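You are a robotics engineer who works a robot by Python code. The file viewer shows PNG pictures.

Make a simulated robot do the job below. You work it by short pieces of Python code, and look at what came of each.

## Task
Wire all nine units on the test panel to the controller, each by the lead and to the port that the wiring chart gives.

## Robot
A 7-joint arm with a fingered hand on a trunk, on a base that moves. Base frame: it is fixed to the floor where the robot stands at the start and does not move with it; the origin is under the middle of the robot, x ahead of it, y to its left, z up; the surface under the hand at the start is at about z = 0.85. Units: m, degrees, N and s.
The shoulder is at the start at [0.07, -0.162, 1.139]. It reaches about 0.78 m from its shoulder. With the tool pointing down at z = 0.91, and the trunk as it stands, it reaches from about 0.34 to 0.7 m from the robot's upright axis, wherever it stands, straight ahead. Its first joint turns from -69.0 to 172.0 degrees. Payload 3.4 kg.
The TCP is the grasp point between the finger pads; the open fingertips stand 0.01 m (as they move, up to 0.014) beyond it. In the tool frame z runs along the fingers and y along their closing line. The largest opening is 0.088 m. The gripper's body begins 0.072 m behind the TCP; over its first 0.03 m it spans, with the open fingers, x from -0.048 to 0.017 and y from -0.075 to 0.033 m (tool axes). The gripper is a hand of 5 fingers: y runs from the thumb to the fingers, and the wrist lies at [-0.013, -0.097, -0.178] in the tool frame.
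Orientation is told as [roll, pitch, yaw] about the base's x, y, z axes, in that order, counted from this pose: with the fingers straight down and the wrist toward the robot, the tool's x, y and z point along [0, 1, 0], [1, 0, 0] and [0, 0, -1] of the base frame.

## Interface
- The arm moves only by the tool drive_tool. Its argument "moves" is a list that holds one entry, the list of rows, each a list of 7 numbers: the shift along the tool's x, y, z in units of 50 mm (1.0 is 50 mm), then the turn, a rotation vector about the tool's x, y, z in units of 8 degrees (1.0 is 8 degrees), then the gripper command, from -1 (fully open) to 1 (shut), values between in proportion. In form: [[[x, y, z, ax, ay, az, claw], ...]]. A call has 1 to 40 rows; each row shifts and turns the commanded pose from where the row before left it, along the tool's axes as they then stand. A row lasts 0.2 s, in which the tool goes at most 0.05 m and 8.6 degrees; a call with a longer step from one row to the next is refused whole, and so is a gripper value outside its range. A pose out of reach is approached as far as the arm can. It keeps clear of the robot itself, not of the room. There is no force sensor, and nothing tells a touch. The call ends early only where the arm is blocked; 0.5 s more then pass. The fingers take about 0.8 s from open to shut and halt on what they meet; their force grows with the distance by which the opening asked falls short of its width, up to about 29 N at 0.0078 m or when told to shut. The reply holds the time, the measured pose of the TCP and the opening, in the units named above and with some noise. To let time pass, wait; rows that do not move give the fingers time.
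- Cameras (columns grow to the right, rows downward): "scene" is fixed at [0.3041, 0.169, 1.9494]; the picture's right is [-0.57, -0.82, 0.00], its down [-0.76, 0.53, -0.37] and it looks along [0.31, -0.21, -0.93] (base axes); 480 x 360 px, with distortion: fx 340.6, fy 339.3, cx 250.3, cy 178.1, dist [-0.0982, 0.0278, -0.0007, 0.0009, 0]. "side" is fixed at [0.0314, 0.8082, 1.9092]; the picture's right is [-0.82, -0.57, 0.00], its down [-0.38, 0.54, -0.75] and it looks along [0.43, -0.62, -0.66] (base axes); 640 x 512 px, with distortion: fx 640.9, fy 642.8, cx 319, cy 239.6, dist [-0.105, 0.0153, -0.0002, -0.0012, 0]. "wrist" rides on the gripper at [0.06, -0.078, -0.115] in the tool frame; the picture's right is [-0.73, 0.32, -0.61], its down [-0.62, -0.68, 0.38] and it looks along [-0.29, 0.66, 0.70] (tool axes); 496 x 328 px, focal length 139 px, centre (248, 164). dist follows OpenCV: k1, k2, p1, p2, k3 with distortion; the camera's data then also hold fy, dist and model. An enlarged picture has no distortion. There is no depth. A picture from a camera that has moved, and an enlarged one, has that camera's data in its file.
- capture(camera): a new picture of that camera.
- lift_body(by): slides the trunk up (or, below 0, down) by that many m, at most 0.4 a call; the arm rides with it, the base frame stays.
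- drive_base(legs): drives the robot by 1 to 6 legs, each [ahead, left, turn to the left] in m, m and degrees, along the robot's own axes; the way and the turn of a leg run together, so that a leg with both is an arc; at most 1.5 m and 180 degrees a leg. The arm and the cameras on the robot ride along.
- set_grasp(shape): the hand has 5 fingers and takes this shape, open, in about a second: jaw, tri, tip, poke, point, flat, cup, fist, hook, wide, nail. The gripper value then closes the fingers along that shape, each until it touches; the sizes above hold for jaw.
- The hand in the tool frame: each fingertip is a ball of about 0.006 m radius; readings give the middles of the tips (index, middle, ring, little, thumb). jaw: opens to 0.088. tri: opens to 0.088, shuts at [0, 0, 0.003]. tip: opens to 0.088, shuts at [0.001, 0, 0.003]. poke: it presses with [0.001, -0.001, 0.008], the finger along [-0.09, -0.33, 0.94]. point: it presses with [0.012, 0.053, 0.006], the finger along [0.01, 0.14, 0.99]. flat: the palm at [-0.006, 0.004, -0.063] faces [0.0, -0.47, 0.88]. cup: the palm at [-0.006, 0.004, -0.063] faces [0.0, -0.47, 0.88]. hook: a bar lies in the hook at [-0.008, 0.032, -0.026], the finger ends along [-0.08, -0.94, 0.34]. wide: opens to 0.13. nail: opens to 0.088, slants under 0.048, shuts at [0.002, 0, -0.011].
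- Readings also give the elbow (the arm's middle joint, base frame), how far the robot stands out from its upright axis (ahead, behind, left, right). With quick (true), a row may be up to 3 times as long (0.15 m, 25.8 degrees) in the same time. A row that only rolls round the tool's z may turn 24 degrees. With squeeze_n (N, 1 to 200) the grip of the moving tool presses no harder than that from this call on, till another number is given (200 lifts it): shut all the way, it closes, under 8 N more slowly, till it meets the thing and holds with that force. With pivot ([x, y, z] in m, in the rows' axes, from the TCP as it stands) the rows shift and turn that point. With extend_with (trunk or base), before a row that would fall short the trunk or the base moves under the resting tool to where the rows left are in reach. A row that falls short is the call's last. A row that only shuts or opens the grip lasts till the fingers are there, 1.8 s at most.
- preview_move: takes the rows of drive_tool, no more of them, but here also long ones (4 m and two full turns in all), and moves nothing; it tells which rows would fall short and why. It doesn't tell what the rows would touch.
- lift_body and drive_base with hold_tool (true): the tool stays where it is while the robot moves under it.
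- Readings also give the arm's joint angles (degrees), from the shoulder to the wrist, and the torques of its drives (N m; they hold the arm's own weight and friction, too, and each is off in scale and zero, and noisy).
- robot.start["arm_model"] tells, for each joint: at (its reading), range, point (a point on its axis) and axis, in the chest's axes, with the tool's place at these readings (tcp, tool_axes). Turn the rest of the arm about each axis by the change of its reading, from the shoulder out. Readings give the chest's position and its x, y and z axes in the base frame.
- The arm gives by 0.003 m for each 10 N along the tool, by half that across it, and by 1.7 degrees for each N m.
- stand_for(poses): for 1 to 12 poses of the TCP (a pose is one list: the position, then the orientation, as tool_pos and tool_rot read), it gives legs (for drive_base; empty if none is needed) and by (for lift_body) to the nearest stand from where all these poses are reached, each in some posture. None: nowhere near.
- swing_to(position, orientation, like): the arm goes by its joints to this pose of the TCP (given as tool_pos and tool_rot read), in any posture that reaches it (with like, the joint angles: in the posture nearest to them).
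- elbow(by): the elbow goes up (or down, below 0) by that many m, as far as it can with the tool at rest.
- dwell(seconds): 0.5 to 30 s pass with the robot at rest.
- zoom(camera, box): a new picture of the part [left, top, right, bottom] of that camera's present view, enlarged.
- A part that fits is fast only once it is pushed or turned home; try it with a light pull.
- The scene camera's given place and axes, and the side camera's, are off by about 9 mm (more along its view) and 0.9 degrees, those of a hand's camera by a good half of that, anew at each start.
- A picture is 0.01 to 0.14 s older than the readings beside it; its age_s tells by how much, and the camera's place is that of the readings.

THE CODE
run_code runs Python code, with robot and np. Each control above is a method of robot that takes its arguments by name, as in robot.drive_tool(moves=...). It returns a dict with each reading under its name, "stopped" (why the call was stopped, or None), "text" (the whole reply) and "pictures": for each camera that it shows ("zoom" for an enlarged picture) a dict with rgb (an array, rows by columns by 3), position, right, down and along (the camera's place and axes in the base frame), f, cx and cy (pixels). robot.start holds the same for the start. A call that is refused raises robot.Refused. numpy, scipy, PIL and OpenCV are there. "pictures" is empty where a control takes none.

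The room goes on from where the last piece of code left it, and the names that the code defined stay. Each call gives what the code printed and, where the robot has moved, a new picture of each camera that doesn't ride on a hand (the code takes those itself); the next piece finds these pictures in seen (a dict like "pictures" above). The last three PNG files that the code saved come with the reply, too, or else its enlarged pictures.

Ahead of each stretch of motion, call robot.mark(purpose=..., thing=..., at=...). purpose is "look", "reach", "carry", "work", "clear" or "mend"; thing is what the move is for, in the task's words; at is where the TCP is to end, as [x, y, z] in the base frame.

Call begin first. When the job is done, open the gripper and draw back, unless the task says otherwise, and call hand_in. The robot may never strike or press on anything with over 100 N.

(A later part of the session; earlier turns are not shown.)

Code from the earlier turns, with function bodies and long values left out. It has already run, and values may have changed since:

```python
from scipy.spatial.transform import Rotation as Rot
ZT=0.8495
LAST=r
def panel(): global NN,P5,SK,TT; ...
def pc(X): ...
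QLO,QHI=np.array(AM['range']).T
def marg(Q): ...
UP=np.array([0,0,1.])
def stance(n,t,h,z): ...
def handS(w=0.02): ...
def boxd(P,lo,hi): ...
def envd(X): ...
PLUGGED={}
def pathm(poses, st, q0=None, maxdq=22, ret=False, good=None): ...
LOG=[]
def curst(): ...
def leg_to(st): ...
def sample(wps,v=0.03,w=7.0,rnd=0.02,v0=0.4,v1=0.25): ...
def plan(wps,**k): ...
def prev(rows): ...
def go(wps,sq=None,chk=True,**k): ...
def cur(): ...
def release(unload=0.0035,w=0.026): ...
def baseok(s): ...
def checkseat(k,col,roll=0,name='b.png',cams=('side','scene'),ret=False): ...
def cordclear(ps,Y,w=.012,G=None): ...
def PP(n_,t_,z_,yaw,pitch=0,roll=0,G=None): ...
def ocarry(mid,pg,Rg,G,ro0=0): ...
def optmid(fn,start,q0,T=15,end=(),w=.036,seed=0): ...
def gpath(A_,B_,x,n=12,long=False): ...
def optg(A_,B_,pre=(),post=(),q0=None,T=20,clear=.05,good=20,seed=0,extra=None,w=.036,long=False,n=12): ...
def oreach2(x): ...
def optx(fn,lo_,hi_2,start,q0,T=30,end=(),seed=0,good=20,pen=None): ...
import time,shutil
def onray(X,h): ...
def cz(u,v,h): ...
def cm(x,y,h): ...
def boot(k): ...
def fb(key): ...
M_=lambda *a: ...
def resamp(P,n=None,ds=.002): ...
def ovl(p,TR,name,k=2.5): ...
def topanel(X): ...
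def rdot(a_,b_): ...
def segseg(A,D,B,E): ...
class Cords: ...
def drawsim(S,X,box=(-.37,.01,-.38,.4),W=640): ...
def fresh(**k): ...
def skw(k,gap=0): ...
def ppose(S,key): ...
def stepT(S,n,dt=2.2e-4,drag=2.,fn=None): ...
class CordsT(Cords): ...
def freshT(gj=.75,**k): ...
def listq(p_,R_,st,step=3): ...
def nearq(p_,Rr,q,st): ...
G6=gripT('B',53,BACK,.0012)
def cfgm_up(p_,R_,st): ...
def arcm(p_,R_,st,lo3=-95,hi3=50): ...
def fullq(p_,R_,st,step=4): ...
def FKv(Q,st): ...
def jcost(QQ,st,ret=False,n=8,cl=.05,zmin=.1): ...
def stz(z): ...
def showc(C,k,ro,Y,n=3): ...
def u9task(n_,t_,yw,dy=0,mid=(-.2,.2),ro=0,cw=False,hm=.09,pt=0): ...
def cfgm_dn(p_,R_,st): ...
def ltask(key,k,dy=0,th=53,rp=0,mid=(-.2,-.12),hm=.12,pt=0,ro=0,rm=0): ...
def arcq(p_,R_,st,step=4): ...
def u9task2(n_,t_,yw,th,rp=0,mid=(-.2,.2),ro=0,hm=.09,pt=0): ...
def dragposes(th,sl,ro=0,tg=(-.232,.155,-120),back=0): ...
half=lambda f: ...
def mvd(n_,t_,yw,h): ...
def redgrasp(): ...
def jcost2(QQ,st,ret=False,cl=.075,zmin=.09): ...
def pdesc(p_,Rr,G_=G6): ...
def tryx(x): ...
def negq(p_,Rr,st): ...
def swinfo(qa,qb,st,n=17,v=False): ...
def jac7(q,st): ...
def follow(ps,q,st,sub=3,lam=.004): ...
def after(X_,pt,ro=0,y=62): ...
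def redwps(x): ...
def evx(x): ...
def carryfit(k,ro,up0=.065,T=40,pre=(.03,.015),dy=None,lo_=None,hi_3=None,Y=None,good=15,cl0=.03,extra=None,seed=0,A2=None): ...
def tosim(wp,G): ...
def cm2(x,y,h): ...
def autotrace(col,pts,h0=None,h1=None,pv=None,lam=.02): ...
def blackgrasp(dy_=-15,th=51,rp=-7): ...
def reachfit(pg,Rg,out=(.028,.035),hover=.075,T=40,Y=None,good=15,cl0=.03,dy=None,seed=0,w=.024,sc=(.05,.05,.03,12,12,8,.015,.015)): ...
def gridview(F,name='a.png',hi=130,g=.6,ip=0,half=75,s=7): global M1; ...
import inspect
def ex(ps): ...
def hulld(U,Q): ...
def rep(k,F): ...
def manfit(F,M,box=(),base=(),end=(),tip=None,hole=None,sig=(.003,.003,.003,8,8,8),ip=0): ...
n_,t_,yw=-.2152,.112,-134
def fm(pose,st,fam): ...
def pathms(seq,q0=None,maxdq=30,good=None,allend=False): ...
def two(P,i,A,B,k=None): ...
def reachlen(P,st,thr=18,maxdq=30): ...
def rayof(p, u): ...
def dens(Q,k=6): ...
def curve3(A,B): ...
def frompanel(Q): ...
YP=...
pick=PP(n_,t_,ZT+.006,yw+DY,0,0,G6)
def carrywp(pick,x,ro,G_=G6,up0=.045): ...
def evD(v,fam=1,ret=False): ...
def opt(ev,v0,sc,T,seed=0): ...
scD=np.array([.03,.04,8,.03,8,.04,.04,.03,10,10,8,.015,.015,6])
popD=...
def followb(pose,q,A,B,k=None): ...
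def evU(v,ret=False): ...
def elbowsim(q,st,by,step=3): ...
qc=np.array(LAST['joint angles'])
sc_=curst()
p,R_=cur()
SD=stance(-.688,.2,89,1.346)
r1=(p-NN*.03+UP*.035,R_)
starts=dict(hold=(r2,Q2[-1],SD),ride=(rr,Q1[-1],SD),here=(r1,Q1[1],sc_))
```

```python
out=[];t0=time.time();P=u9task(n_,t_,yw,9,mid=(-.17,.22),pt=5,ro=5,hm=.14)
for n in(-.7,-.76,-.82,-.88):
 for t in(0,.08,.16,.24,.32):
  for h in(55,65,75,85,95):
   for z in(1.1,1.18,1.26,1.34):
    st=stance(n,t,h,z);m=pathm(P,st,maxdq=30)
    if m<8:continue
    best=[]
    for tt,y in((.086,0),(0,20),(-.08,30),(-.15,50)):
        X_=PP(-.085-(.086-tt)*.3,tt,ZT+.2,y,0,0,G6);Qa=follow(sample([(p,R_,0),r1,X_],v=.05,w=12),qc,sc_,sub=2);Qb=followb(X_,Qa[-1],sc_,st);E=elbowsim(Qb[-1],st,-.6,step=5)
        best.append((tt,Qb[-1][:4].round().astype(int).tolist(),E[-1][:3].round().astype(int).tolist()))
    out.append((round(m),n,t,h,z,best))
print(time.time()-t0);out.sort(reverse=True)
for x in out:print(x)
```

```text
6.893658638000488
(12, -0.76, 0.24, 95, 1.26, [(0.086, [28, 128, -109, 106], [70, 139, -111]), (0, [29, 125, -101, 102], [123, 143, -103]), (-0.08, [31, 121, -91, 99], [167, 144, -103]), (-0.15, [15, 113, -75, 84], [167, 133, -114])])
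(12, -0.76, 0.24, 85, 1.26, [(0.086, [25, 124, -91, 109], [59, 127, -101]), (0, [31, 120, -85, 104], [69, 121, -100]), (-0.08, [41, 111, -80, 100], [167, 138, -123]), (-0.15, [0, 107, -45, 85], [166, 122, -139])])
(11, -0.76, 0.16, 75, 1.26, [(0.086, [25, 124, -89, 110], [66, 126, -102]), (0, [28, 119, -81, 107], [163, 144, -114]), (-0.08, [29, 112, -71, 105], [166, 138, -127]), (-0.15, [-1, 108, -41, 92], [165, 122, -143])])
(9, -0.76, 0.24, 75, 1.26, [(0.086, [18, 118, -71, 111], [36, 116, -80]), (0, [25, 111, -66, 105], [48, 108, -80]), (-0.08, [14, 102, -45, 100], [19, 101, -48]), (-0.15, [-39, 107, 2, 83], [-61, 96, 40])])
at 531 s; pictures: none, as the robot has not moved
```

```python
from scipy.spatial import cKDTree
from scipy.sparse import lil_matrix
KT=cKDTree(np.r_[YP,frompanel(np.concatenate([dens([[-.004,*topanel(SK[k])[0][1:]],[-.04,*topanel(SK[k])[0][1:]]]) for k in PLUGGED]))]);HS=handS(.024);STL=[0,0,0,0]
def FKs(Q,ST):
    P,Rr,S_,E,W=FKv(Q,STL);Z=Rot.from_euler('z',ST[:,2:3],degrees=True).as_matrix();c=np.c_[ST[:,:2],ST[:,3]];f=lambda X:c+np.einsum('nij,nj->ni',Z,X)
    return f(P),Z@Rr,f(E),f(W),(P,Rr,E,W)
def nullv(Q):
    n=len(Q);QQ=(Q[:,None]+np.r_[np.zeros((1,7)),np.eye(7)*.05][None]).reshape(-1,7);P,Rr,*_=FKv(QQ,STL);P=P.reshape(n,8,3);Rr=Rr.reshape(n,8,3,3)
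    D=Rr[:,1:]@np.swapaxes(Rr[:,:1],2,3);w=np.stack([D[...,2,1]-D[...,1,2],D[...,0,2]-D[...,2,0],D[...,1,0]-D[...,0,1]],-1)/2
    J=np.swapaxes(np.concatenate([P[:,1:]-P[:,:1],w*.2],-1),1,2)/np.radians(.05)
    v=np.stack([(-1)**i*np.linalg.det(np.delete(J,i,2)) for i in range(7)],1);m=np.linalg.norm(v,axis=1);return v/m[:,None],m
relu=lambda a:np.maximum(a,0)
def trajopt(Q0,ST,kind,fixq=(),fixp=(),free_cl=(),good=18,cl0=.03,it=60,extra=None,wq=.5):
    # kind per step: h = rows, b = base under the resting tool, r = base with the arm riding, v = elbow down, w = elbow up
    N=len(Q0);ST=np.array(ST,float);kd=np.array(list(kind));hor=np.isin(kd,['h','b']);still=np.isin(kd,['b','v','w']);wc=np.ones(N);wc[list(free_cl)]=0
    def rs(x,parts=False):
        Q=x.reshape(N,7);P,Rr,E,W,(Pl,Rl,El,Wl)=FKs(Q,ST);dQ=np.diff(Q,axis=0);nv,mu=nullv((Q[1:]+Q[:-1])/2);dP=np.diff(P,axis=0);dR=np.degrees(Rot.from_matrix(Rr[1:]@np.swapaxes(Rr[:-1],1,2)).as_rotvec())
        ws=np.where(still,30,np.where(kd=='r',0,1))[:,None];dz=np.diff(E[:,2])*1e3
        step=np.c_[dP/.04*ws,dR/10*ws,dQ/20*np.where(kd=='r',100,wq)[:,None],(nv*dQ).sum(1)*hor*3,relu(dz+.8*np.linalg.norm(dQ,axis=1)*.5)*(kd=='v')+relu(-dz+.8*np.linalg.norm(dQ,axis=1)*.5)*(kd=='w'),relu(.004-mu)*400]
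        X=P[:,None]+np.einsum('nij,kj->nki',Rr,HS[:,:3]);Xf=X.reshape(-1,3);d=envd(Xf).reshape(N,-1)-HS[:,3];dc=KT.query(Xf)[0].reshape(N,-1)-HS[:,3];Xl=Pl[:,None]+np.einsum('nij,kj->nki',Rl,HS[:,:3])
        A=np.stack([E,(E+W)/2],1).reshape(-1,3);Al=np.concatenate([np.stack([El,(El+Wl)/2,El*.25+Wl*.75,Wl],1),Xl[:,[0,17,22]]],1).reshape(-1,3)
        db=np.minimum(boxd(Al,[-.15,-.13,-.45],[.13,.13,.05]),boxd(Al,[-.12,-.08,0],[.17,.08,.45])).reshape(N,-1)
        node=np.c_[relu(good-np.minimum(Q-QLO,QHI-Q))*.5,relu(35-Q[:,3])*.5,relu(cl0-d)*200*wc[:,None],relu(.02-dc)*150*wc[:,None],relu(.1-envd(A).reshape(N,-1))*100,relu(.1-db)*100,np.zeros((N,7))]
        for i,q in fixq:node[i,-7:]=(Q[i]-q)*5
        for i,(p_,R2) in fixp:node[i,-7:-1]=np.r_[(P[i]-p_)*3000,np.degrees(Rot.from_matrix(Rr[i]@R2.T).as_rotvec())*10]
        if extra:node=np.c_[node,extra(P,Rr)]
        return (step,node,P,Rr,d,dc,dP,dR) if parts else np.r_[step.ravel(),node.ravel()]
    step,node=rs(Q0.ravel(),True)[:2];a,b=step.shape[1],node.shape[1];Sp=lil_matrix((step.size+node.size,N*7),dtype=int)
    for i in range(N-1):Sp[i*a:(i+1)*a,i*7:(i+2)*7]=1
    for i in range(N):Sp[step.size+i*b:step.size+(i+1)*b,i*7:(i+1)*7]=1
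    from scipy.optimize._numdiff import approx_derivative,group_columns
    Sp=Sp.tocsr();gr=group_columns(Sp);x=Q0.ravel().astype(float);r=rs(x);lam=1.
    for _ in range(it):
        J=approx_derivative(rs,x,'2-point',abs_step=.02,f0=r,sparsity=(Sp,gr));H=(J.T@J).toarray();g=J.T@r
        for k in range(8):
            x2=x-np.linalg.solve(H+lam*np.eye(len(x)),g);r2=rs(x2)
            if r2@r2<r@r:break
            lam*=4
        else:break
        gain=r@r-r2@r2;x,r=x2,r2;lam=max(lam/4,1e-4)
        if gain<1e-4*(r@r) and lam<.01:break
    step,node,P,Rr,d,dc,dP,dR=rs(x,True);Q=x.reshape(N,7);h=kd=='h'
    return dict(cost=r@r,Q=Q,P=P,R=Rr,ST=ST,kind=kind,L=np.linalg.norm(dP[h],axis=1).sum(),rot=np.linalg.norm(dR[h],axis=1).sum(),m=marg(Q).min(),cl=d[wc>0].min(),cc=dc[wc>0].min(),hz=np.abs(step[:,13]).max()/3)
def say(o):print({k:round(float(o[k]),3) for k in('cost','L','rot','m','cl','cc','hz')})
print(nullv(np.array([qc,[42,12,114,62,-118,-66,44],[53,7,125,100,-90,-16,-13],[57,90,-112,75,-27,56,-24],[57,52,-112,75,-27,0,-24],[57,52,-112,75,90,0,-24]]))[1])
qr1=follow(sample([(p,R_,0),r1],v=.02,w=5),qc,sc_)[-1];qh=np.array([45,10,114,69,-118,-65,40.]);hov=(pick[0]+UP*.045,pick[1]);qh=follow([hov],qh,SD)[-1]
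def lin(way,ns):return np.concatenate([np.linspace(a,b,n+1)[:-1] for a,b,n in zip(way,way[1:],ns)]+[np.array(way[-1:])])
RES=[];rng=np.random.default_rng(0);t0=time.time()
for trial_ in range(6):
    n1,nb,n2,nv_,n3=4,6,6,6,12;kind='h'*n1+'b'*nb+'h'*n2+'v'*nv_+'h'*n3;ST=[sc_]*n1+list(np.linspace(sc_,SD,nb+1))+[SD]*(n2+nv_+n3)
    if trial_%2:kind='h'*8+'v'*6+'b'*6+'h'*14;ST=[sc_]*14+list(np.linspace(sc_,SD,7))+[SD]*14;ns=(8,6,20)
    else:ns=(16,6,12)
    Q0=lin([qr1,np.array([30,70,-70,100,20,20,0])+rng.normal(size=7)*[10,5,10,10,30,30,20],np.array([-25,25,50,100,10,-30,-20])+rng.normal(size=7)*[10,5,10,10,30,20,20],qh],ns)
    o=trajopt(Q0,ST,kind,fixq=[(0,qr1),(-1,qh)],free_cl=(0,-1));RES.append(o);print(kind,round(time.time()-t0),end=' ');say(o)
```

```text
[0.0001 0.0003 0.0001 0.0002 0.0001 0.    ]
hhhhbbbbbbhhhhhhvvvvvvhhhhhhhhhhhh 3 {'cost': 208.264, 'L': 0.88, 'rot': 255.979, 'm': 17.338, 'cl': 0.031, 'cc': 0.004, 'hz': 0.013}
hhhhhhhhvvvvvvbbbbbbhhhhhhhhhhhhhh 9 {'cost': 139.675, 'L': 0.682, 'rot': 186.442, 'm': 17.35, 'cl': 0.03, 'cc': 0.01, 'hz': 0.008}
hhhhbbbbbbhhhhhhvvvvvvhhhhhhhhhhhh 15 {'cost': 135.156, 'L': 0.788, 'rot': 221.757, 'm': 17.352, 'cl': 0.03, 'cc': 0.019, 'hz': 0.007}
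hhhhhhhhvvvvvvbbbbbbhhhhhhhhhhhhhh 21 {'cost': 116.234, 'L': 0.619, 'rot': 181.086, 'm': 17.35, 'cl': 0.03, 'cc': 0.019, 'hz': 0.006}
hhhhbbbbbbhhhhhhvvvvvvhhhhhhhhhhhh 28 {'cost': 124.519, 'L': 0.705, 'rot': 185.852, 'm': 17.354, 'cl': 0.03, 'cc': 0.019, 'hz': 0.008}
hhhhhhhhvvvvvvbbbbbbhhhhhhhhhhhhhh 36 {'cost': 114.81, 'L': 0.574, 'rot': 176.228, 'm': 17.35, 'cl': 0.03, 'cc': 0.019, 'hz': 0.01}
at 531 s; pictures: none, as the robot has not moved
```

```python
src=inspect.getsource(trajopt).replace('relu(.004-mu)*400','relu(8e-5-mu)*4e4');exec(src)
def showo(o,G_=G6):
    for i,(q,P_,R2) in enumerate(zip(o['Q'],o['P'],o['R'])):
        a,b=pdesc(P_,R2,G_);print((' '+o['kind'])[i],q.round().astype(int),a.round(3),b.round(),FKv(q[None],o['ST'][i])[3][0,2].round(3))
def mk(spec,B=SD):
    kind=''.join(k*n for k,n in spec);ST=[np.array(sc_)]
    for k,n in spec:ST+=list(np.linspace(sc_,B,n+1)[1:]) if k in'br' else [ST[-1]]*n
    return kind,ST
RES=[];t0=time.time()
for spec,ns in (([('h',7),('v',6),('b',6),('h',14)],(7,6,20)),([('h',7),('v',6),('r',4),('h',16)],(7,6,20)),([('h',7),('b',6),('v',6),('h',14)],(13,6,14)),([('h',10),('b',6),('h',18)],(7,7,20)),([('h',4),('r',4),('h',5),('v',6),('h',14)],(13,6,14))):
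  for tr in range(3):
    kind,ST=mk(spec);Q0=lin([qr1,np.array([30,70,-70,100,20,20,0])+rng.normal(size=7)*[10,5,10,10,30,30,20],np.array([-25,25,50,100,10,-30,-20])+rng.normal(size=7)*[10,5,10,10,30,20,20],qh],ns)
    o=trajopt(Q0,ST,kind,fixq=[(0,qr1),(-1,qh)],free_cl=(0,-1),it=80);RES.append(o);print(kind,round(time.time()-t0),end=' ');say(o)
RES.sort(key=lambda o:o['cost']);showo(RES[0])
```

```text
hhhhhhhvvvvvvbbbbbbhhhhhhhhhhhhhh 8 {'cost': 36.557, 'L': 0.537, 'rot': 172.614, 'm': 17.352, 'cl': 0.029, 'cc': 0.02, 'hz': 0.009}
hhhhhhhvvvvvvbbbbbbhhhhhhhhhhhhhh 14 {'cost': 220.522, 'L': 0.682, 'rot': 207.419, 'm': 15.446, 'cl': 0.028, 'cc': 0.004, 'hz': 0.022}
hhhhhhhvvvvvvbbbbbbhhhhhhhhhhhhhh 25 {'cost': 45.124, 'L': 0.531, 'rot': 166.3, 'm': 17.35, 'cl': 0.03, 'cc': 0.02, 'hz': 0.009}
hhhhhhhvvvvvvrrrrhhhhhhhhhhhhhhhh 36 {'cost': 66.394, 'L': 0.863, 'rot': 242.286, 'm': 17.351, 'cl': 0.035, 'cc': 0.018, 'hz': 0.006}
hhhhhhhvvvvvvrrrrhhhhhhhhhhhhhhhh 45 {'cost': 56.972, 'L': 0.756, 'rot': 230.993, 'm': 17.35, 'cl': 0.03, 'cc': 0.019, 'hz': 0.012}
hhhhhhhvvvvvvrrrrhhhhhhhhhhhhhhhh 49 {'cost': 124.511, 'L': 1.106, 'rot': 247.117, 'm': 17.35, 'cl': 0.029, 'cc': 0.005, 'hz': 0.012}
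hhhhhhhbbbbbbvvvvvvhhhhhhhhhhhhhh 53 {'cost': 268.41, 'L': 0.934, 'rot': 242.704, 'm': 17.348, 'cl': 0.028, 'cc': 0.001, 'hz': 0.04}
hhhhhhhbbbbbbvvvvvvhhhhhhhhhhhhhh 62 {'cost': 44.993, 'L': 0.702, 'rot': 200.716, 'm': 17.352, 'cl': 0.029, 'cc': 0.019, 'hz': 0.007}
hhhhhhhbbbbbbvvvvvvhhhhhhhhhhhhhh 68 {'cost': 49.502, 'L': 0.734, 'rot': 200.573, 'm': 17.351, 'cl': 0.061, 'cc': 0.019, 'hz': 0.008}
hhhhhhhhhhbbbbbbhhhhhhhhhhhhhhhhhh 79 {'cost': 58.627, 'L': 0.983, 'rot': 219.098, 'm': 17.346, 'cl': 0.028, 'cc': 0.019, 'hz': 0.018}
hhhhhhhhhhbbbbbbhhhhhhhhhhhhhhhhhh 87 {'cost': 32.136, 'L': 0.595, 'rot': 187.0, 'm': 17.35, 'cl': 0.029, 'cc': 0.019, 'hz': 0.006}
hhhhhhhhhhbbbbbbhhhhhhhhhhhhhhhhhh 94 {'cost': 35.073, 'L': 0.714, 'rot': 201.228, 'm': 17.35, 'cl': 0.03, 'cc': 0.016, 'hz': 0.109}
hhhhrrrrhhhhhvvvvvvhhhhhhhhhhhhhh 101 {'cost': 45.061, 'L': 0.712, 'rot': 206.807, 'm': 17.352, 'cl': 0.029, 'cc': 0.019, 'hz': 0.007}
hhhhrrrrhhhhhvvvvvvhhhhhhhhhhhhhh 112 {'cost': 54.579, 'L': 0.673, 'rot': 214.114, 'm': 17.35, 'cl': 0.03, 'cc': 0.018, 'hz': 0.008}
hhhhrrrrhhhhhvvvvvvhhhhhhhhhhhhhh 123 {'cost': 47.984, 'L': 0.665, 'rot': 213.154, 'm': 17.351, 'cl': 0.03, 'cc': 0.019, 'hz': 0.013}
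  [ 25 110 -95 109  88  39 -65] [-0.049  0.084  0.173] [-3.  2. -2.] 1.395
h [ 23 111 -88 111  81  31 -57] [-0.048  0.053  0.179] [ 1.  6. -1.] 1.4
h [ 21 110 -80 111  73  25 -47] [-0.047  0.021  0.182] [ 5. 10. -0.] 1.4
h [ 16 108 -72 111  64  22 -36] [-0.046 -0.012  0.183] [ 9. 13.  2.] 1.395
h [ 10 105 -62 110  54  21 -24] [-0.045 -0.045  0.18 ] [13. 15.  5.] 1.383
h [  4 101 -54 107  45  22 -15] [-0.044 -0.077  0.173] [18. 15.  9.] 1.36
h [  3  92 -47 106  38  15 -10] [-0.044 -0.122  0.157] [19. 15. 12.] 1.315
h [-33  61   8 113  35  -7 -28] [-0.041 -0.134  0.149] [ 5.  6. 15.] 1.185
h [-31  48  12 116  29 -13 -30] [-0.042 -0.131  0.153] [-2.  3. 18.] 1.136
h [-29  36  16 118  22 -18 -32] [-0.043 -0.127  0.157] [-9.  1. 21.] 1.095
h [-26  24  19 121  14 -21 -33] [-0.044 -0.124  0.162] [-17.  -1.  24.] 1.063
b [-23  19  23 119  10 -24 -33] [-0.044 -0.124  0.162] [-17.  -1.  24.] 1.051
b [-19  15  27 116   6 -25 -33] [-0.044 -0.124  0.162] [-17.  -1.  24.] 1.044
b [-15  13  32 112   3 -26 -32] [-0.044 -0.124  0.162] [-17.  -1.  24.] 1.041
b [-11  12  38 106   0 -26 -32] [-0.044 -0.124  0.162] [-17.  -1.  24.] 1.042
b [ -7  14  44  99  -3 -25 -31] [-0.044 -0.124  0.162] [-17.  -1.  24.] 1.047
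b [ -3  17  51  90  -6 -23 -30] [-0.044 -0.124  0.162] [-17.  -1.  24.] 1.056
h [  5  12  56  92 -15 -25 -30] [-0.045 -0.12   0.171] [-24.  -0.  26.] 1.05
h [ 12   8  60  93 -23 -27 -30] [-0.045 -0.116  0.182] [-31.   1.  26.] 1.053
h [ 23   3  68  93 -37 -24 -27] [-0.046 -0.106  0.184] [-40.   2.  28.] 1.067
h [ 28  -1  75  95 -45 -20 -25] [-0.053 -0.084  0.185] [-46.   3.  29.] 1.076
h [ 33  -3  81  97 -52 -18 -22] [-0.059 -0.062  0.188] [-52.   4.  30.] 1.089
h [ 39  -4  87  99 -59 -16 -20] [-0.066 -0.041  0.191] [-58.   5.  30.] 1.106
h [ 45  -5  94 101 -66 -14 -17] [-0.077 -0.019  0.187] [-64.   7.  29.] 1.124
h [ 50  -5 101 101 -74 -11 -12] [-0.09  -0.003  0.173] [-69.  10.  28.] 1.143
h [ 55  -4 107 102 -84 -10  -5] [-0.103  0.012  0.16 ] [-74.  12.  26.] 1.162
h [ 56  -4 108 101 -93 -15   6] [-0.116  0.026  0.148] [-80.  13.  22.] 1.163
h [ 55  -4 107 100 -99 -21  13] [-0.129  0.039  0.137] [-86.  14.  19.] 1.159
h [  54   -3  107   99 -103  -28   18] [-0.142  0.051  0.125] [-92.  13.  16.] 1.156
h [  53   -2  107   96 -107  -34   22] [-0.154  0.062  0.114] [-98.  12.  13.] 1.153
h [  52   -1  108   93 -110  -40   25] [-0.166  0.073  0.103] [-104.   10.   10.] 1.15
h [  51    1  109   90 -113  -46   27] [-0.179  0.084  0.092] [-110.    8.    7.] 1.147
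h [  51    3  110   86 -115  -52   30] [-0.191  0.094  0.08 ] [-115.    5.    5.] 1.143
h [  50    6  111   82 -117  -58   32] [-0.203  0.102  0.07 ] [-120.    3.    2.] 1.141
h [  48    9  113   75 -118  -64   35] [-0.21   0.107  0.055] [-125.    0.    0.] 1.136
at 531 s; pictures: none, as the robot has not moved
```

```python
o=[o for o in RES if o['kind'].startswith('hhhhhhhvvvvvvb')][0]
qr1=follow(sample([(p,R_,0),r1],v=.02,w=5),qc,sc_)[-1]
o2=trajopt(o['Q'],o['ST'],o['kind'],fixq=[(0,qr1),(-1,qh)],free_cl=(0,1,-1,-2),it=150,cl0=.05);say(o2);showo(o2)
E=elbowsim(o2['Q'][7],sc_,-.6);print(E[::4].round(),FKv(E,sc_)[3][::4,2].round(3))
print(follow(sample([(p,R_,0),r1]+list(zip(o2['P'][1:8],o2['R'][1:8])),v=.03,w=7),qc,sc_).round())
```

```text
{'cost': 37.858, 'L': 0.564, 'rot': 176.291, 'm': 17.352, 'cl': 0.05, 'cc': 0.019, 'hz': 0.009}
  [ 25 110 -95 109  88  39 -65] [-0.049  0.084  0.173] [-3.  2. -2.] 1.395
h [ 24 110 -92 111  82  37 -56] [-0.054  0.053  0.177] [-1.  5.  4.] 1.395
h [ 24 108 -89 111  78  37 -49] [-0.058  0.022  0.179] [2. 8. 9.] 1.388
h [ 25 105 -88 111  77  39 -45] [-0.059 -0.01   0.179] [ 4. 10. 16.] 1.374
h [ 26 101 -87 111  79  41 -44] [-0.058 -0.042  0.178] [ 5. 10. 22.] 1.355
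h [ 27  97 -88 111  83  45 -47] [-0.058 -0.073  0.176] [ 5.  9. 29.] 1.332
h [ 28  91 -88 112  89  51 -52] [-0.058 -0.103  0.175] [ 3.  8. 35.] 1.306
h [ 28  86 -87 113  95  57 -58] [-0.058 -0.132  0.178] [ 0.  6. 42.] 1.279
v [-38  74 -10 113  87  40 -59] [-0.058 -0.133  0.178] [ 0.  6. 42.] 1.238
v [-40  61   3 113  75  25 -54] [-0.058 -0.133  0.178] [ 0.  6. 42.] 1.193
v [-39  55   7 113  66  19 -48] [-0.058 -0.132  0.178] [ 0.  6. 42.] 1.172
v [-38  52  10 113  58  15 -42] [-0.058 -0.132  0.178] [ 0.  6. 42.] 1.16
v [-38  50  11 113  51  13 -36] [-0.058 -0.132  0.178] [ 0.  6. 42.] 1.153
v [-38  48  12 113  46  12 -32] [-0.058 -0.132  0.178] [ 0.  6. 42.] 1.148
b [-35  40  17 112  46   6 -35] [-0.058 -0.132  0.178] [ 0.  6. 42.] 1.124
b [-32  33  22 110  45   2 -38] [-0.058 -0.132  0.178] [ 0.  6. 42.] 1.105
b [-29  29  28 107  44  -1 -39] [-0.058 -0.132  0.178] [ 0.  6. 42.] 1.091
b [-25  26  33 102  42  -3 -40] [-0.058 -0.132  0.178] [ 0.  6. 42.] 1.084
b [-22  26  38  96  41  -3 -40] [-0.058 -0.132  0.178] [ 0.  6. 42.] 1.083
b [-20  27  43  87  41  -2 -40] [-0.058 -0.132  0.178] [ 0.  6. 42.] 1.09
h [ -6  16  54  94  28 -18 -44] [-0.06  -0.129  0.182] [-9.  9. 40.] 1.055
h [  7   8  63  99  11 -30 -43] [-0.062 -0.125  0.189] [-19.  13.  36.] 1.048
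h [ 22   3  69 102 -10 -38 -41] [-0.066 -0.119  0.198] [-32.  17.  31.] 1.066
h [ 28  -1  75 104 -21 -36 -39] [-0.071 -0.092  0.195] [-41.  16.  30.] 1.076
h [ 35  -4  81 105 -32 -32 -36] [-0.077 -0.065  0.194] [-51.  16.  29.] 1.094
h [ 43  -5  88 106 -45 -29 -32] [-0.084 -0.039  0.193] [-60.  16.  27.] 1.118
h [ 51  -5  97 104 -59 -22 -25] [-0.096 -0.015  0.173] [-69.  16.  24.] 1.146
h [ 58  -4 107 103 -75 -16 -15] [-0.114  0.006  0.154] [-77.  16.  21.] 1.173
h [ 59  -3 110 102 -90 -19  -1] [-0.131  0.026  0.138] [-85.  16.  17.] 1.18
h [ 57  -2 110 100 -99 -27  10] [-0.147  0.045  0.121] [-93.  15.  12.] 1.171
h [  55   -1  109   96 -106  -36   18] [-0.164  0.063  0.105] [-101.   13.    8.] 1.162
h [  53    2  110   91 -111  -45   24] [-0.181  0.08   0.089] [-109.    9.    5.] 1.153
h [  51    5  111   83 -115  -54   30] [-0.195  0.094  0.072] [-117.    5.    2.] 1.144
h [  48    9  113   75 -118  -64   35] [-0.21   0.107  0.055] [-125.    0.    0.] 1.136
[[ 28.  86. -87. 113.  95.  57. -58.]
 [ 19.  86. -79. 113.  95.  56. -58.]
 [ 11.  85. -70. 113.  95.  56. -58.]
 [  3.  85. -61. 113.  94.  55. -58.]
 [ -5.  85. -52. 113.  94.  54. -58.]
 [-13.  84. -44. 113.  93.  53. -59.]
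 [-21.  83. -35. 113.  92.  51. -59.]
 [-28.  81. -26. 113.  91.  49. -59.]
 [-34.  78. -17. 113.  89.  45. -59.]
 [-39.  74.  -9. 113.  86.  40. -59.]
 [-40.  68.  -2. 113.  82.  33. -57.]
 [-40.  62.   3. 113.  76.  26. -55.]
 [-40.  57.   6. 113.  69.  21. -50.]
 [-39.  53.   9. 113.  61.  16. -44.]
 [-38.  50.  11. 113.  53.  14. -37.]
 [-37.  48.  12. 113.  44.  12. -30.]
 [-37.  46.  13. 113.  35.  11. -22.]
 [-36.  45.  14. 113.  26.  10. -14.]
 [-36.  44.  14. 113.  18.   9.  -6.]
 [-36.  43.  15. 113.   9.   9.   2.]
 [-35.  42.  16. 113.   0.   9.  11.]
 [-35.  41.  16. 113.  -9.   9.  19.]
 [-34.  40.  17. 113. -17.   9.  27.]
 [-34.  38.  18. 113. -26.  10.  35.]
 [-33.  37.  19. 113. -35.  10.  43.]
 [-33.  35.  20. 113. -43.  12.  51.]
 [-32.  33.  21. 113. -52.  14.  58.]
 [-30.  31.  23. 113. -61.  16.  66.]
 [-29.  27.  25. 113. -69.  20.  72.]
 [-26.  23.  28. 113. -76.  26.  76.]
 [-23.  17.  32. 113. -82.  33.  79.]
 [-19.  12.  37. 113. -87.  40.  80.]
 [-15.   7.  42. 113. -91.  48.  80.]
 [-10.   2.  47. 113. -95.  56.  80.]
 [ -5.  -2.  52. 113. -98.  63.  79.]] [1.279 1.278 1.276 1.274 1.272 1.269 1.265 1.26  1.25  1.236 1.217 1.197 1.179 1.165 1.154 1.147 1.141 1.136 1.132 1.128 1.124 1.12  1.117 1.113 1.108 1.103
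 1.096 1.087 1.076 1.062 1.048 1.035 1.025 1.018 1.015]
[[ 25. 105. -94. 103.  87.  38. -62.]
 [ 25. 109. -94. 108.  87.  38. -63.]
 [ 24. 110. -92. 110.  83.  38. -57.]
 [ 24. 109. -90. 111.  79.  37. -51.]
 [ 25. 106. -88. 111.  77.  38. -46.]
 [ 26. 103. -88. 111.  78.  40. -44.]
 [ 27.  99. -88. 111.  81.  43. -46.]
 [ 28.  94. -88. 112.  86.  47. -50.]
 [ 28.  90. -88. 112.  90.  52. -53.]
 [ 28.  88. -88. 113.  94.  55. -56.]
 [ 28.  86. -88. 113.  95.  57. -58.]]
at 531 s; pictures: none, as the robot has not moved
```

```python
src2=src.replace('extra(P,Rr)','extra(P,Rr,Q)').replace('relu(.02-dc)','relu(cc0-dc)').replace('wq=.5)','wq=.5,cc0=.03)');exec(src2)
def exq(P,Rr,Q):
    o=np.zeros((len(Q),2));o[7,0]=relu(Q[7,1]-79);o[13,1]=0;return o
RES2=[];t0=time.time()
for tr in range(6):
    Q0=o2['Q'].copy()
    if tr:Q0[1:-1]+=np.sin(np.linspace(0,np.pi,len(Q0)))[1:-1,None]*rng.normal(size=7)*[8,5,8,8,35,20,25]
    o=trajopt(Q0,o2['ST'],o2['kind'],fixq=[(0,qr1),(-1,qh)],free_cl=(0,1,-1,-2,-3),it=120,cl0=.05,extra=exq,wq=.7);RES2.append(o);say(o)
RES2.sort(key=lambda o:o['cost']);showo(RES2[0])
```

```text
{'cost': 43.76, 'L': 0.687, 'rot': 173.121, 'm': 17.352, 'cl': 0.05, 'cc': 0.029, 'hz': 0.008}
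{'cost': 45.33, 'L': 0.689, 'rot': 177.183, 'm': 17.352, 'cl': 0.05, 'cc': 0.029, 'hz': 0.009}
{'cost': 54.064, 'L': 0.772, 'rot': 185.854, 'm': 17.352, 'cl': 0.052, 'cc': 0.029, 'hz': 0.012}
{'cost': 49.438, 'L': 0.684, 'rot': 174.384, 'm': 17.352, 'cl': 0.05, 'cc': 0.029, 'hz': 0.007}
{'cost': 43.173, 'L': 0.686, 'rot': 172.731, 'm': 17.352, 'cl': 0.05, 'cc': 0.03, 'hz': 0.007}
{'cost': 43.746, 'L': 0.677, 'rot': 175.53, 'm': 17.352, 'cl': 0.05, 'cc': 0.029, 'hz': 0.008}
  [ 25 110 -95 109  88  39 -65] [-0.049  0.084  0.173] [-3.  2. -1.] 1.395
h [ 26 109 -93 113  89  38 -63] [-0.053  0.043  0.178] [-2.  4.  4.] 1.39
h [ 28 107 -91 116  91  37 -62] [-0.058  0.002  0.183] [-1.  6. 11.] 1.38
h [ 29 104 -89 118  95  37 -62] [-0.058 -0.039  0.187] [-0.  8. 17.] 1.364
h [ 30  98 -89 119  99  40 -64] [-0.064 -0.078  0.181] [ 0.  9. 23.] 1.339
h [ 31  92 -89 119 102  45 -66] [-0.072 -0.117  0.175] [ 0. 10. 30.] 1.311
h [ 30  85 -89 119 103  52 -68] [-0.086 -0.149  0.164] [ 0. 11. 37.] 1.278
h [ 28  77 -90 116 103  61 -67] [-0.098 -0.177  0.148] [-1. 11. 44.] 1.238
v [  6  76 -64 116 101  55 -68] [-0.098 -0.177  0.147] [-1. 11. 44.] 1.225
v [ -9  73 -46 116  99  49 -70] [-0.098 -0.177  0.148] [-1. 11. 44.] 1.212
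v [-22  67 -28 116  96  41 -71] [-0.098 -0.177  0.148] [-1. 11. 44.] 1.191
v [-30  57 -13 116  91  28 -72] [-0.098 -0.177  0.148] [-1. 11. 44.] 1.16
v [-32  45  -1 116  81  14 -70] [-0.098 -0.177  0.148] [-1. 11. 44.] 1.123
v [-32  38   5 116  65   6 -57] [-0.098 -0.177  0.148] [-1. 11. 44.] 1.103
b [-29  26  13 114  63  -2 -61] [-0.098 -0.177  0.148] [-1. 11. 44.] 1.074
b [-24  18  20 112  59  -7 -62] [-0.098 -0.177  0.148] [-1. 11. 44.] 1.056
b [-19  13  27 107  56 -10 -62] [-0.098 -0.177  0.148] [-1. 11. 44.] 1.046
b [-15  12  34 102  53 -11 -61] [-0.098 -0.177  0.148] [-1. 11. 44.] 1.043
b [-11  13  40  95  51 -10 -61] [-0.098 -0.177  0.148] [-1. 11. 44.] 1.046
b [ -8  17  45  87  51  -7 -61] [-0.098 -0.177  0.148] [-1. 11. 44.] 1.056
h [  2  10  57  92  38 -22 -59] [-0.082 -0.162  0.164] [-7. 14. 42.] 1.047
h [ 12   8  66  94  23 -31 -55] [-0.064 -0.149  0.174] [-15.  18.  38.] 1.053
h [ 23   3  73  99   5 -37 -52] [-0.066 -0.132  0.183] [-26.  20.  35.] 1.067
h [ 31  -1  79 103  -9 -38 -50] [-0.072 -0.108  0.19 ] [-37.  21.  32.] 1.085
h [ 40  -3  84 106 -23 -37 -48] [-0.08  -0.084  0.197] [-47.  21.  28.] 1.111
h [ 49  -4  89 108 -37 -35 -45] [-0.089 -0.058  0.205] [-58.  21.  24.] 1.142
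h [ 56  -5  95 110 -50 -31 -39] [-0.105 -0.03   0.2  ] [-68.  21.  20.] 1.169
h [ 62  -4 103 109 -63 -26 -31] [-0.12  -0.006  0.183] [-77.  20.  16.] 1.193
h [ 65  -2 109 107 -77 -23 -19] [-0.135  0.015  0.161] [-85.  19.  13.] 1.208
h [ 64  -1 112 104 -91 -26  -4] [-0.151  0.037  0.14 ] [-93.  18.   9.] 1.203
h [  61    1  111  100 -101  -34    8] [-0.166  0.056  0.119] [-101.   15.    5.] 1.185
h [  56    2  111   93 -108  -44   19] [-0.181  0.074  0.097] [-110.   11.    2.] 1.167
h [  52    5  112   85 -114  -54   27] [-0.195  0.091  0.076] [-118.    6.    1.] 1.151
h [  48    9  113   75 -118  -64   35] [-0.21   0.107  0.055] [-125.    0.    0.] 1.136
at 531 s; pictures: none, as the robot has not moved
```

```python
def exq(P,Rr,Q):
    o=np.zeros((len(Q),2));o[7,0]=relu(Q[7,1]-81);o[2:22,1]=relu(ZT+.178-P[2:22,2])*300;return o
o3=trajopt(RES2[0]['Q'],o2['ST'],o2['kind'],fixq=[(0,qr1),(-1,qh)],free_cl=(0,1,-1,-2,-3),it=200,cl0=.048,extra=exq,wq=.7);say(o3);showo(o3)
wp1=[r1]+list(zip(o3['P'][1:8],o3['R'][1:8]));ps_,rows=plan(wp1,v=.03);print(len(rows),prev(rows)[:200]);print(follow(ps_,qc,sc_)[-1].round(),cordclear(ps_[2:],YP,.024))
```

```text
{'cost': 43.484, 'L': 0.668, 'rot': 177.252, 'm': 17.352, 'cl': 0.048, 'cc': 0.029, 'hz': 0.007}
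  [ 25 110 -95 109  88  39 -65] [-0.049  0.084  0.173] [-3.  2. -1.] 1.395
h [ 26 109 -93 113  89  38 -63] [-0.052  0.044  0.178] [-3.  4.  5.] 1.389
h [ 28 107 -91 116  91  38 -62] [-0.056  0.003  0.183] [-2.  6. 11.] 1.379
h [ 29 103 -90 118  95  39 -62] [-0.056 -0.036  0.187] [-1.  7. 18.] 1.363
h [ 31  98 -89 118  98  43 -64] [-0.061 -0.075  0.184] [-1.  8. 25.] 1.338
h [ 31  92 -90 119 101  48 -65] [-0.067 -0.113  0.181] [-1.  9. 32.] 1.311
h [ 31  86 -90 119 102  55 -65] [-0.075 -0.148  0.179] [-1.  9. 40.] 1.28
h [ 30  78 -89 118 103  63 -66] [-0.085 -0.181  0.178] [-1.  9. 49.] 1.247
v [  8  77 -64 118 101  58 -67] [-0.085 -0.181  0.178] [-1.  9. 49.] 1.233
v [ -8  74 -45 118  99  52 -68] [-0.085 -0.181  0.178] [-1.  9. 49.] 1.22
v [-21  68 -27 118  97  44 -70] [-0.085 -0.181  0.178] [-1.  9. 49.] 1.198
v [-29  58 -11 118  92  31 -71] [-0.085 -0.181  0.178] [-1.  9. 49.] 1.163
v [-31  45   1 118  83  16 -70] [-0.085 -0.181  0.178] [-1.  9. 49.] 1.121
v [-30  36   7 118  65   6 -56] [-0.085 -0.181  0.178] [-1.  9. 49.] 1.097
b [-27  25  15 116  64  -2 -60] [-0.085 -0.181  0.178] [-1.  9. 49.] 1.068
b [-22  17  22 113  60  -7 -61] [-0.085 -0.181  0.178] [-1.  9. 49.] 1.051
b [-17  13  29 109  56  -9 -61] [-0.085 -0.181  0.178] [-1.  9. 49.] 1.044
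b [-13  12  35 103  54  -9 -61] [-0.085 -0.181  0.178] [-1.  9. 49.] 1.042
b [ -9  14  41  96  52  -8 -61] [-0.085 -0.181  0.178] [-1.  9. 49.] 1.047
b [ -6  18  46  88  53  -5 -61] [-0.085 -0.181  0.178] [-2.  9. 48.] 1.058
h [  4  11  58  92  39 -21 -60] [-0.072 -0.163  0.183] [-7. 13. 45.] 1.049
h [ 13   8  67  96  24 -32 -56] [-0.06  -0.146  0.189] [-15.  17.  41.] 1.054
h [ 23   3  74 101   7 -37 -53] [-0.063 -0.125  0.193] [-26.  20.  37.] 1.067
h [ 32  -1  79 105  -8 -39 -51] [-0.071 -0.1    0.197] [-37.  21.  32.] 1.085
h [ 40  -3  84 108 -22 -39 -49] [-0.08  -0.075  0.201] [-48.  22.  28.] 1.111
h [ 48  -4  89 110 -36 -37 -46] [-0.09  -0.048  0.206] [-59.  21.  23.] 1.14
h [ 55  -5  96 110 -49 -32 -40] [-0.106 -0.021  0.192] [-69.  21.  19.] 1.165
h [ 61  -4 103 108 -62 -26 -31] [-0.12   0.001  0.174] [-78.  20.  15.] 1.188
h [ 65  -2 110 106 -77 -23 -19] [-0.136  0.022  0.154] [-86.  19.  12.] 1.204
h [ 64   0 112 103 -91 -26  -5] [-0.151  0.042  0.134] [-94.  18.   8.] 1.2
h [  60    1  112   99 -101  -34    8] [-0.166  0.06   0.114] [-102.   15.    4.] 1.183
h [  56    3  111   93 -108  -44   19] [-0.181  0.077  0.094] [-110.   11.    2.] 1.166
h [  52    5  112   85 -114  -54   27] [-0.196  0.092  0.075] [-118.    6.    0.] 1.15
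h [  48    9  113   75 -118  -64   35] [-0.21   0.107  0.055] [-125.    0.    0.] 1.136
13 every row is in reach
[ 30.  78. -90. 118. 103.  63. -66.] (np.float64(0.0286), 6, 4)
at 531 s; pictures: scene, side
```

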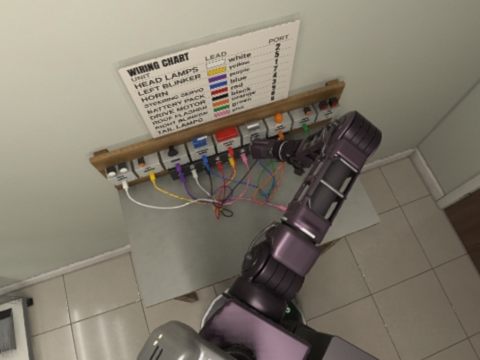

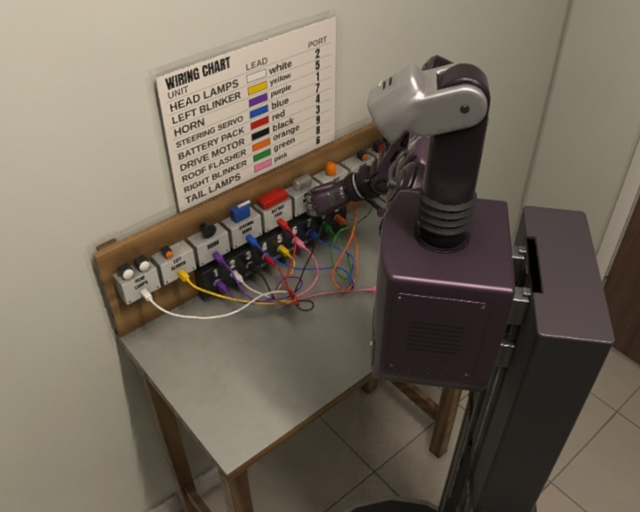

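```python
release(0.001,0.024)
robot.mark(purpose='clear',thing='plug of the black lead',at=[float(a) for a in wp1[-1][0]])
go(wp1,v=.03)
checkseat('U6','black',-3,'b.png')
q_=np.array(LAST['joint angles']);E=elbowsim(q_,curst(),-.6);print(np.c_[E.round(),FKv(E,curst())[3][:,2].round(3)][::2])
```

```text
t 535.8 stop None pos [0.714, 0.1393, 1.0272] rot [-39.1, -47.4, 62.7] w 0.0241 q [30.8, 77.4, -90.6, 117.2, 103.6, 63.5, -66.3] base [0.2039, 0.2209, 25.4] chest z 1.3259
err n,t,z mm [-0.89 -1.65 -3.49] rot [-0.21  0.21 -0.37]
U6 black front [ 0.16 -0.06 -0.13] rpy [-4.5 -0.1 -0.7] [81, 52]
[[  31.      77.     -91.     117.     104.      64.     -66.       1.244]
 [  27.      77.     -86.     117.     103.      63.     -67.       1.242]
 [  23.      77.     -82.     117.     103.      62.     -67.       1.24 ]
 [  19.      77.     -77.     117.     103.      61.     -67.       1.237]
 [  15.      77.     -73.     117.     102.      60.     -67.       1.235]
 [  11.      77.     -68.     117.     102.      59.     -68.       1.232]
 [   8.      76.     -64.     117.     102.      57.     -68.       1.23 ]
 [   4.      76.     -59.     117.     101.      56.     -68.       1.227]
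 [   0.      75.     -55.     117.     101.      55.     -68.       1.224]
 [  -3.      74.     -50.     117.     100.      54.     -69.       1.22 ]
 [  -7.      73.     -46.     117.     100.      52.     -69.       1.217]
 [ -10.      72.     -42.     117.      99.      50.     -69.       1.212]
 [ -14.      71.     -37.     117.      99.      49.     -70.       1.208]
 [ -17.      70.     -33.     117.      98.      46.     -70.       1.202]
 [ -20.      68.     -28.     117.      97.      44.     -71.       1.196]
 [ -22.      66.     -24.     117.      96.      42.     -71.       1.189]
 [ -25.      64.     -20.     117.      95.      39.     -72.       1.181]
 [ -26.      61.     -17.     117.      94.      35.     -72.       1.173]
 [ -28.      58.     -13.     117.      93.      32.     -72.       1.164]
 [ -29.      55.     -10.     117.      91.      29.     -73.       1.154]
 [ -30.      52.      -7.     117.      90.      25.     -73.       1.144]
 [ -30.      49.      -4.     117.      88.      21.     -73.       1.134]
 [ -30.      46.      -1.     117.      86.      18.     -72.       1.125]
 [ -30.      43.       1.     117.      83.      14.     -71.       1.116]
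 [ -30.      40.       3.     117.      80.      11.     -69.       1.108]
 [ -30.      38.       5.     117.      76.       9.     -66.       1.102]
 [ -30.      37.       6.     117.      71.       7.     -62.       1.098]
 [ -30.      35.       7.     117.      67.       6.     -58.       1.095]
 [ -30.      35.       7.     117.      63.       5.     -55.       1.093]
 [ -30.      34.       8.     117.      58.       5.     -50.       1.091]
 [ -29.      34.       8.     117.      54.       4.     -46.       1.09 ]
 [ -29.      33.       8.     117.      50.       4.     -42.       1.089]
 [ -29.      33.       8.     117.      45.       3.     -38.       1.088]
 [ -29.      33.       9.     117.      41.       3.     -34.       1.087]
 [ -29.      32.       9.     117.      37.       3.     -30.       1.086]
 [ -29.      32.       9.     117.      33.       3.     -26.       1.086]
 [ -29.      32.       9.     117.      28.       3.     -21.       1.085]
 [ -29.      32.       9.     117.      24.       3.     -17.       1.085]
 [ -29.      32.       9.     117.      20.       3.     -13.       1.084]
 [ -29.      31.       9.     117.      15.       3.      -9.       1.084]
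 [ -29.      31.      10.     117.      11.       3.      -5.       1.083]
 [ -29.      31.      10.     117.       7.       2.      -0.       1.083]
 [ -29.      31.      10.     117.       3.       2.       4.       1.082]
 [ -29.      31.      10.     117.      -2.       2.       8.       1.082]
 [ -29.      31.      10.     117.      -6.       2.      12.       1.081]
 [ -29.      30.      10.     117.     -10.       3.      16.       1.081]
 [ -29.      30.      10.     117.     -15.       3.      21.       1.081]
 [ -29.      30.      10.     117.     -19.       3.      25.       1.08 ]
 [ -29.      30.      10.     117.     -23.       3.      29.       1.08 ]
 [ -29.      30.      11.     117.     -27.       3.      33.       1.079]
 [ -29.      30.      11.     117.     -32.       3.      37.       1.079]
 [ -29.      29.      11.     117.     -36.       3.      41.       1.078]
 [ -29.      29.      11.     117.     -40.       3.      46.       1.077]
 [ -28.      29.      11.     117.     -45.       3.      50.       1.077]
 [ -28.      28.      11.     117.     -49.       4.      54.       1.076]
 [ -28.      28.      12.     117.     -53.       4.      58.       1.075]
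 [ -28.      28.      12.     117.     -58.       5.      62.       1.074]
 [ -28.      27.      12.     117.     -62.       5.      66.       1.072]
 [ -28.      26.      13.     117.     -66.       6.      70.       1.071]
 [ -28.      25.      14.     117.     -71.       7.      74.       1.068]
 [ -27.      24.      15.     117.     -75.       8.      78.       1.065]
 [ -27.      22.      16.     117.     -79.      11.      81.       1.06 ]
 [ -26.      20.      18.     117.     -82.      14.      83.       1.055]
 [ -25.      17.      20.     117.     -85.      17.      84.       1.049]
 [ -24.      14.      22.     117.     -88.      21.      85.       1.043]
 [ -22.      11.      24.     117.     -90.      25.      85.       1.037]
 [ -21.       8.      27.     117.     -91.      29.      85.       1.032]
 [ -19.       5.      29.     117.     -93.      32.      85.       1.028]
 [ -18.       2.      32.     117.     -94.      36.      84.       1.025]
 [ -16.      -1.      34.     117.     -96.      40.      84.       1.022]
 [ -14.      -4.      37.     117.     -97.      44.      83.       1.02 ]
 [ -12.      -6.      40.     117.     -98.      48.      82.       1.019]
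 [  -9.      -9.      43.     117.    -100.      52.      82.       1.018]]
at 536 s; pictures: scene, side, b.png
```

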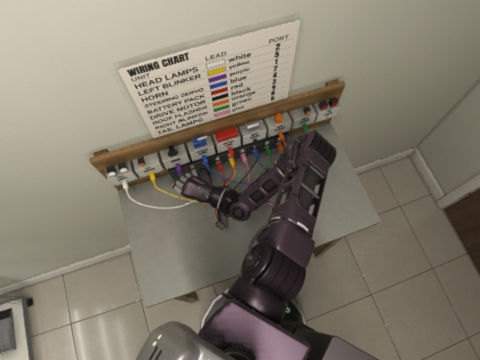

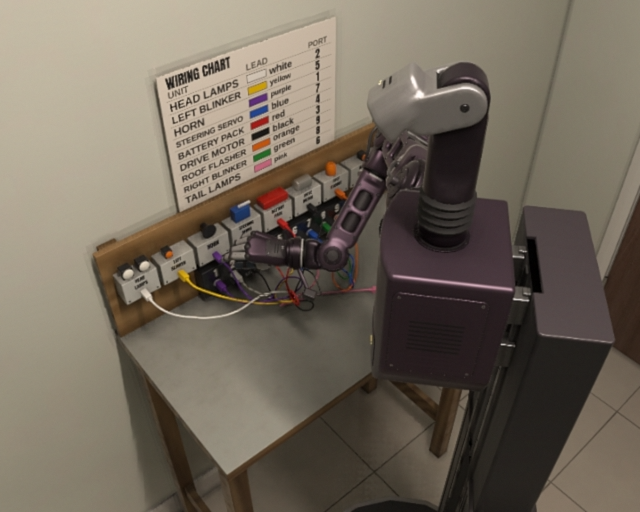

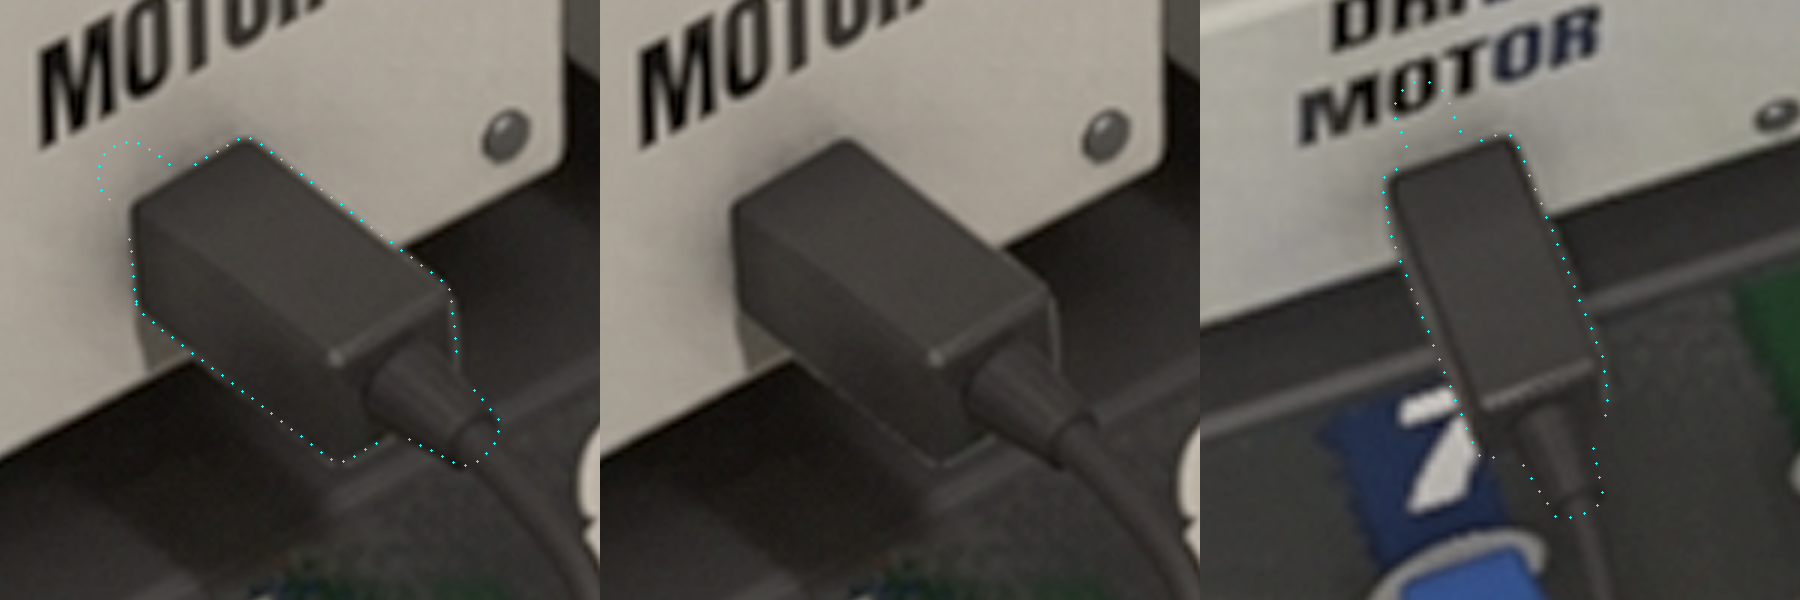

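```python
p,R_=cur();st=curst()
for by in(-.08,-.1,-.12,-.135,-.15):
    E=elbowsim(q_,st,by,step=2);Qb=followb((p,R_),E[-1],st,SD,k=30);print(by,E[-1].round(),'->',Qb[-1].round(),'q5 range',Qb[:,4].min().round(),Qb[:,4].max().round(),'q6',Qb[:,5].min().round(),marg(Qb).min().round())
print(leg_to(SD),st,SD)
for s in np.linspace(0,1,6):
    a=np.array(st)*(1-s)+np.array(SD)*s;b=pc(np.r_[a[:2],0]);print(b.round(3),baseok(b))
print(LAST['stands out'])
```

```text
-0.08 [-28.  58. -13. 117.  93.  32. -72.] -> [-27.  55.   5.  87. 116.  43. -76.] q5 range 95.0 116.0 q6 33.0 27.0
-0.1 [-30.  51.  -6. 117.  89.  24. -73.] -> [-25.  48.  12.  87. 112.  36. -82.] q5 range 91.0 113.0 q6 24.0 27.0
-0.12 [-30.  45.  -0. 117.  85.  16. -72.] -> [-23.  42.  18.  87. 110.  29. -87.] q5 range 87.0 111.0 q6 15.0 27.0
-0.135 [-30.  40.   3. 117.  80.  11. -69.] -> [ -4.  16.  48.  87.  61.  -7. -72.] q5 range 60.0 89.0 q6 -13.0 27.0
-0.15 [-30.  35.   7. 117.  64.   5. -56.] -> [ -6.  17.  46.  87.  51.  -5. -60.] q5 range 51.0 64.0 q6 -9.0 27.0
[-0.34153261458935014, -0.05826667552183022, 48.591628793825805] [0.2048, 0.216, np.float64(25.27095820746952), 1.3259] [np.float64(0.03290706063084204), np.float64(-0.07290796874218357), np.float64(73.86258700129531), 1.346]
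[-0.598 -0.124  0.   ] True
[-0.616 -0.059  0.   ] True
[-0.634  0.006  0.   ] True
[-0.652  0.07   0.   ] True
[-0.67   0.135  0.   ] True
[-0.688  0.2    0.   ] True
[0.449, 0.261, 0.261, 0.524]
at 536 s; pictures: none, as the robot has not moved
```

```python
sc2=scD.copy();sc2[3]=0
v0=popD[0][1].copy();v0[3]=1.326;v1=v0.copy();v1[0]-=.02
popD2=opt(evD,[v0,v1],sc2,110,seed=3)
for s,v in popD2[:3]:print(v.round(3),evD(v,ret=True)[:7])
print(evD(popD2[0][1],ret=True)[7].round())
```

```text
[-0.693  0.201 89.038  1.326  5.896  0.027  0.036  0.     2.701 -1.895  6.462  0.009 -0.002 11.335] (np.float64(8.83141206329642), np.float64(16.07326839571283), np.float64(0.03307050590419164), np.float64(0.0178), np.float64(0.3620928166208205), array([  44.,   11.,  113.,   66., -118.,  -66.,   40.]), array([ -49.,   24.,   99.,   47.,  111.,  -65., -147.]))
[-0.692  0.206 90.585  1.326  5.178  0.027  0.047 -0.003  4.254 -2.801 14.469  0.01  -0.001 12.411] (np.float64(8.754523338727287), np.float64(16.0198219138222), np.float64(0.03760072575996362), np.float64(0.0193), np.float64(0.3632649287547456), array([  44.,   12.,  114.,   66., -118.,  -66.,   40.]), array([ -49.,   23.,  100.,   48.,  110.,  -64., -147.]))
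[-0.692  0.206 90.856  1.326  4.49   0.023  0.041 -0.001  4.364 -2.801 13.388  0.014 -0.    12.411] (np.float64(8.63761730563122), np.float64(15.924818344263798), np.float64(0.04201398031017705), np.float64(0.0182), np.float64(0.3643600519316289), array([  44.,   13.,  114.,   66., -118.,  -66.,   40.]), array([ -49.,   22.,  102.,   48.,  108.,  -65., -146.]))
[[  47.   10.  113.   72. -118.  -65.   36.]
 [  49.    8.  112.   82. -117.  -58.   28.]
 [  49.    6.  113.   88. -112.  -47.   19.]
 [  49.    6.  116.   94. -105.  -34.    7.]
 [  53.    9.  124.  100.  -90.  -17.  -16.]
 [  35.   -2.  110.  105.  -43.  -36.  -49.]
 [  26.   -0.  109.  109.  -32.  -38.  -53.]
 [  13.   -2.  105.  111.  -15.  -44.  -58.]
 [   1.   -3.  103.  112.    1.  -46.  -62.]
 [ -10.   -4.  101.  111.   17.  -46.  -66.]
 [ -22.   -4.   98.  107.   34.  -43.  -72.]
 [ -34.   -4.   95.  102.   54.  -39.  -81.]
 [ -43.   -2.   91.   96.   77.  -36.  -98.]
 [ -46.    2.   94.   87.   97.  -44. -119.]
 [ -48.    7.   97.   77.  106.  -55. -131.]
 [ -49.   14.   98.   63.  110.  -63. -141.]
 [ -49.   20.   99.   53.  111.  -64. -145.]
 [ -49.   24.   99.   47.  111.  -65. -147.]]
at 536 s; pictures: none, as the robot has not moved
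```

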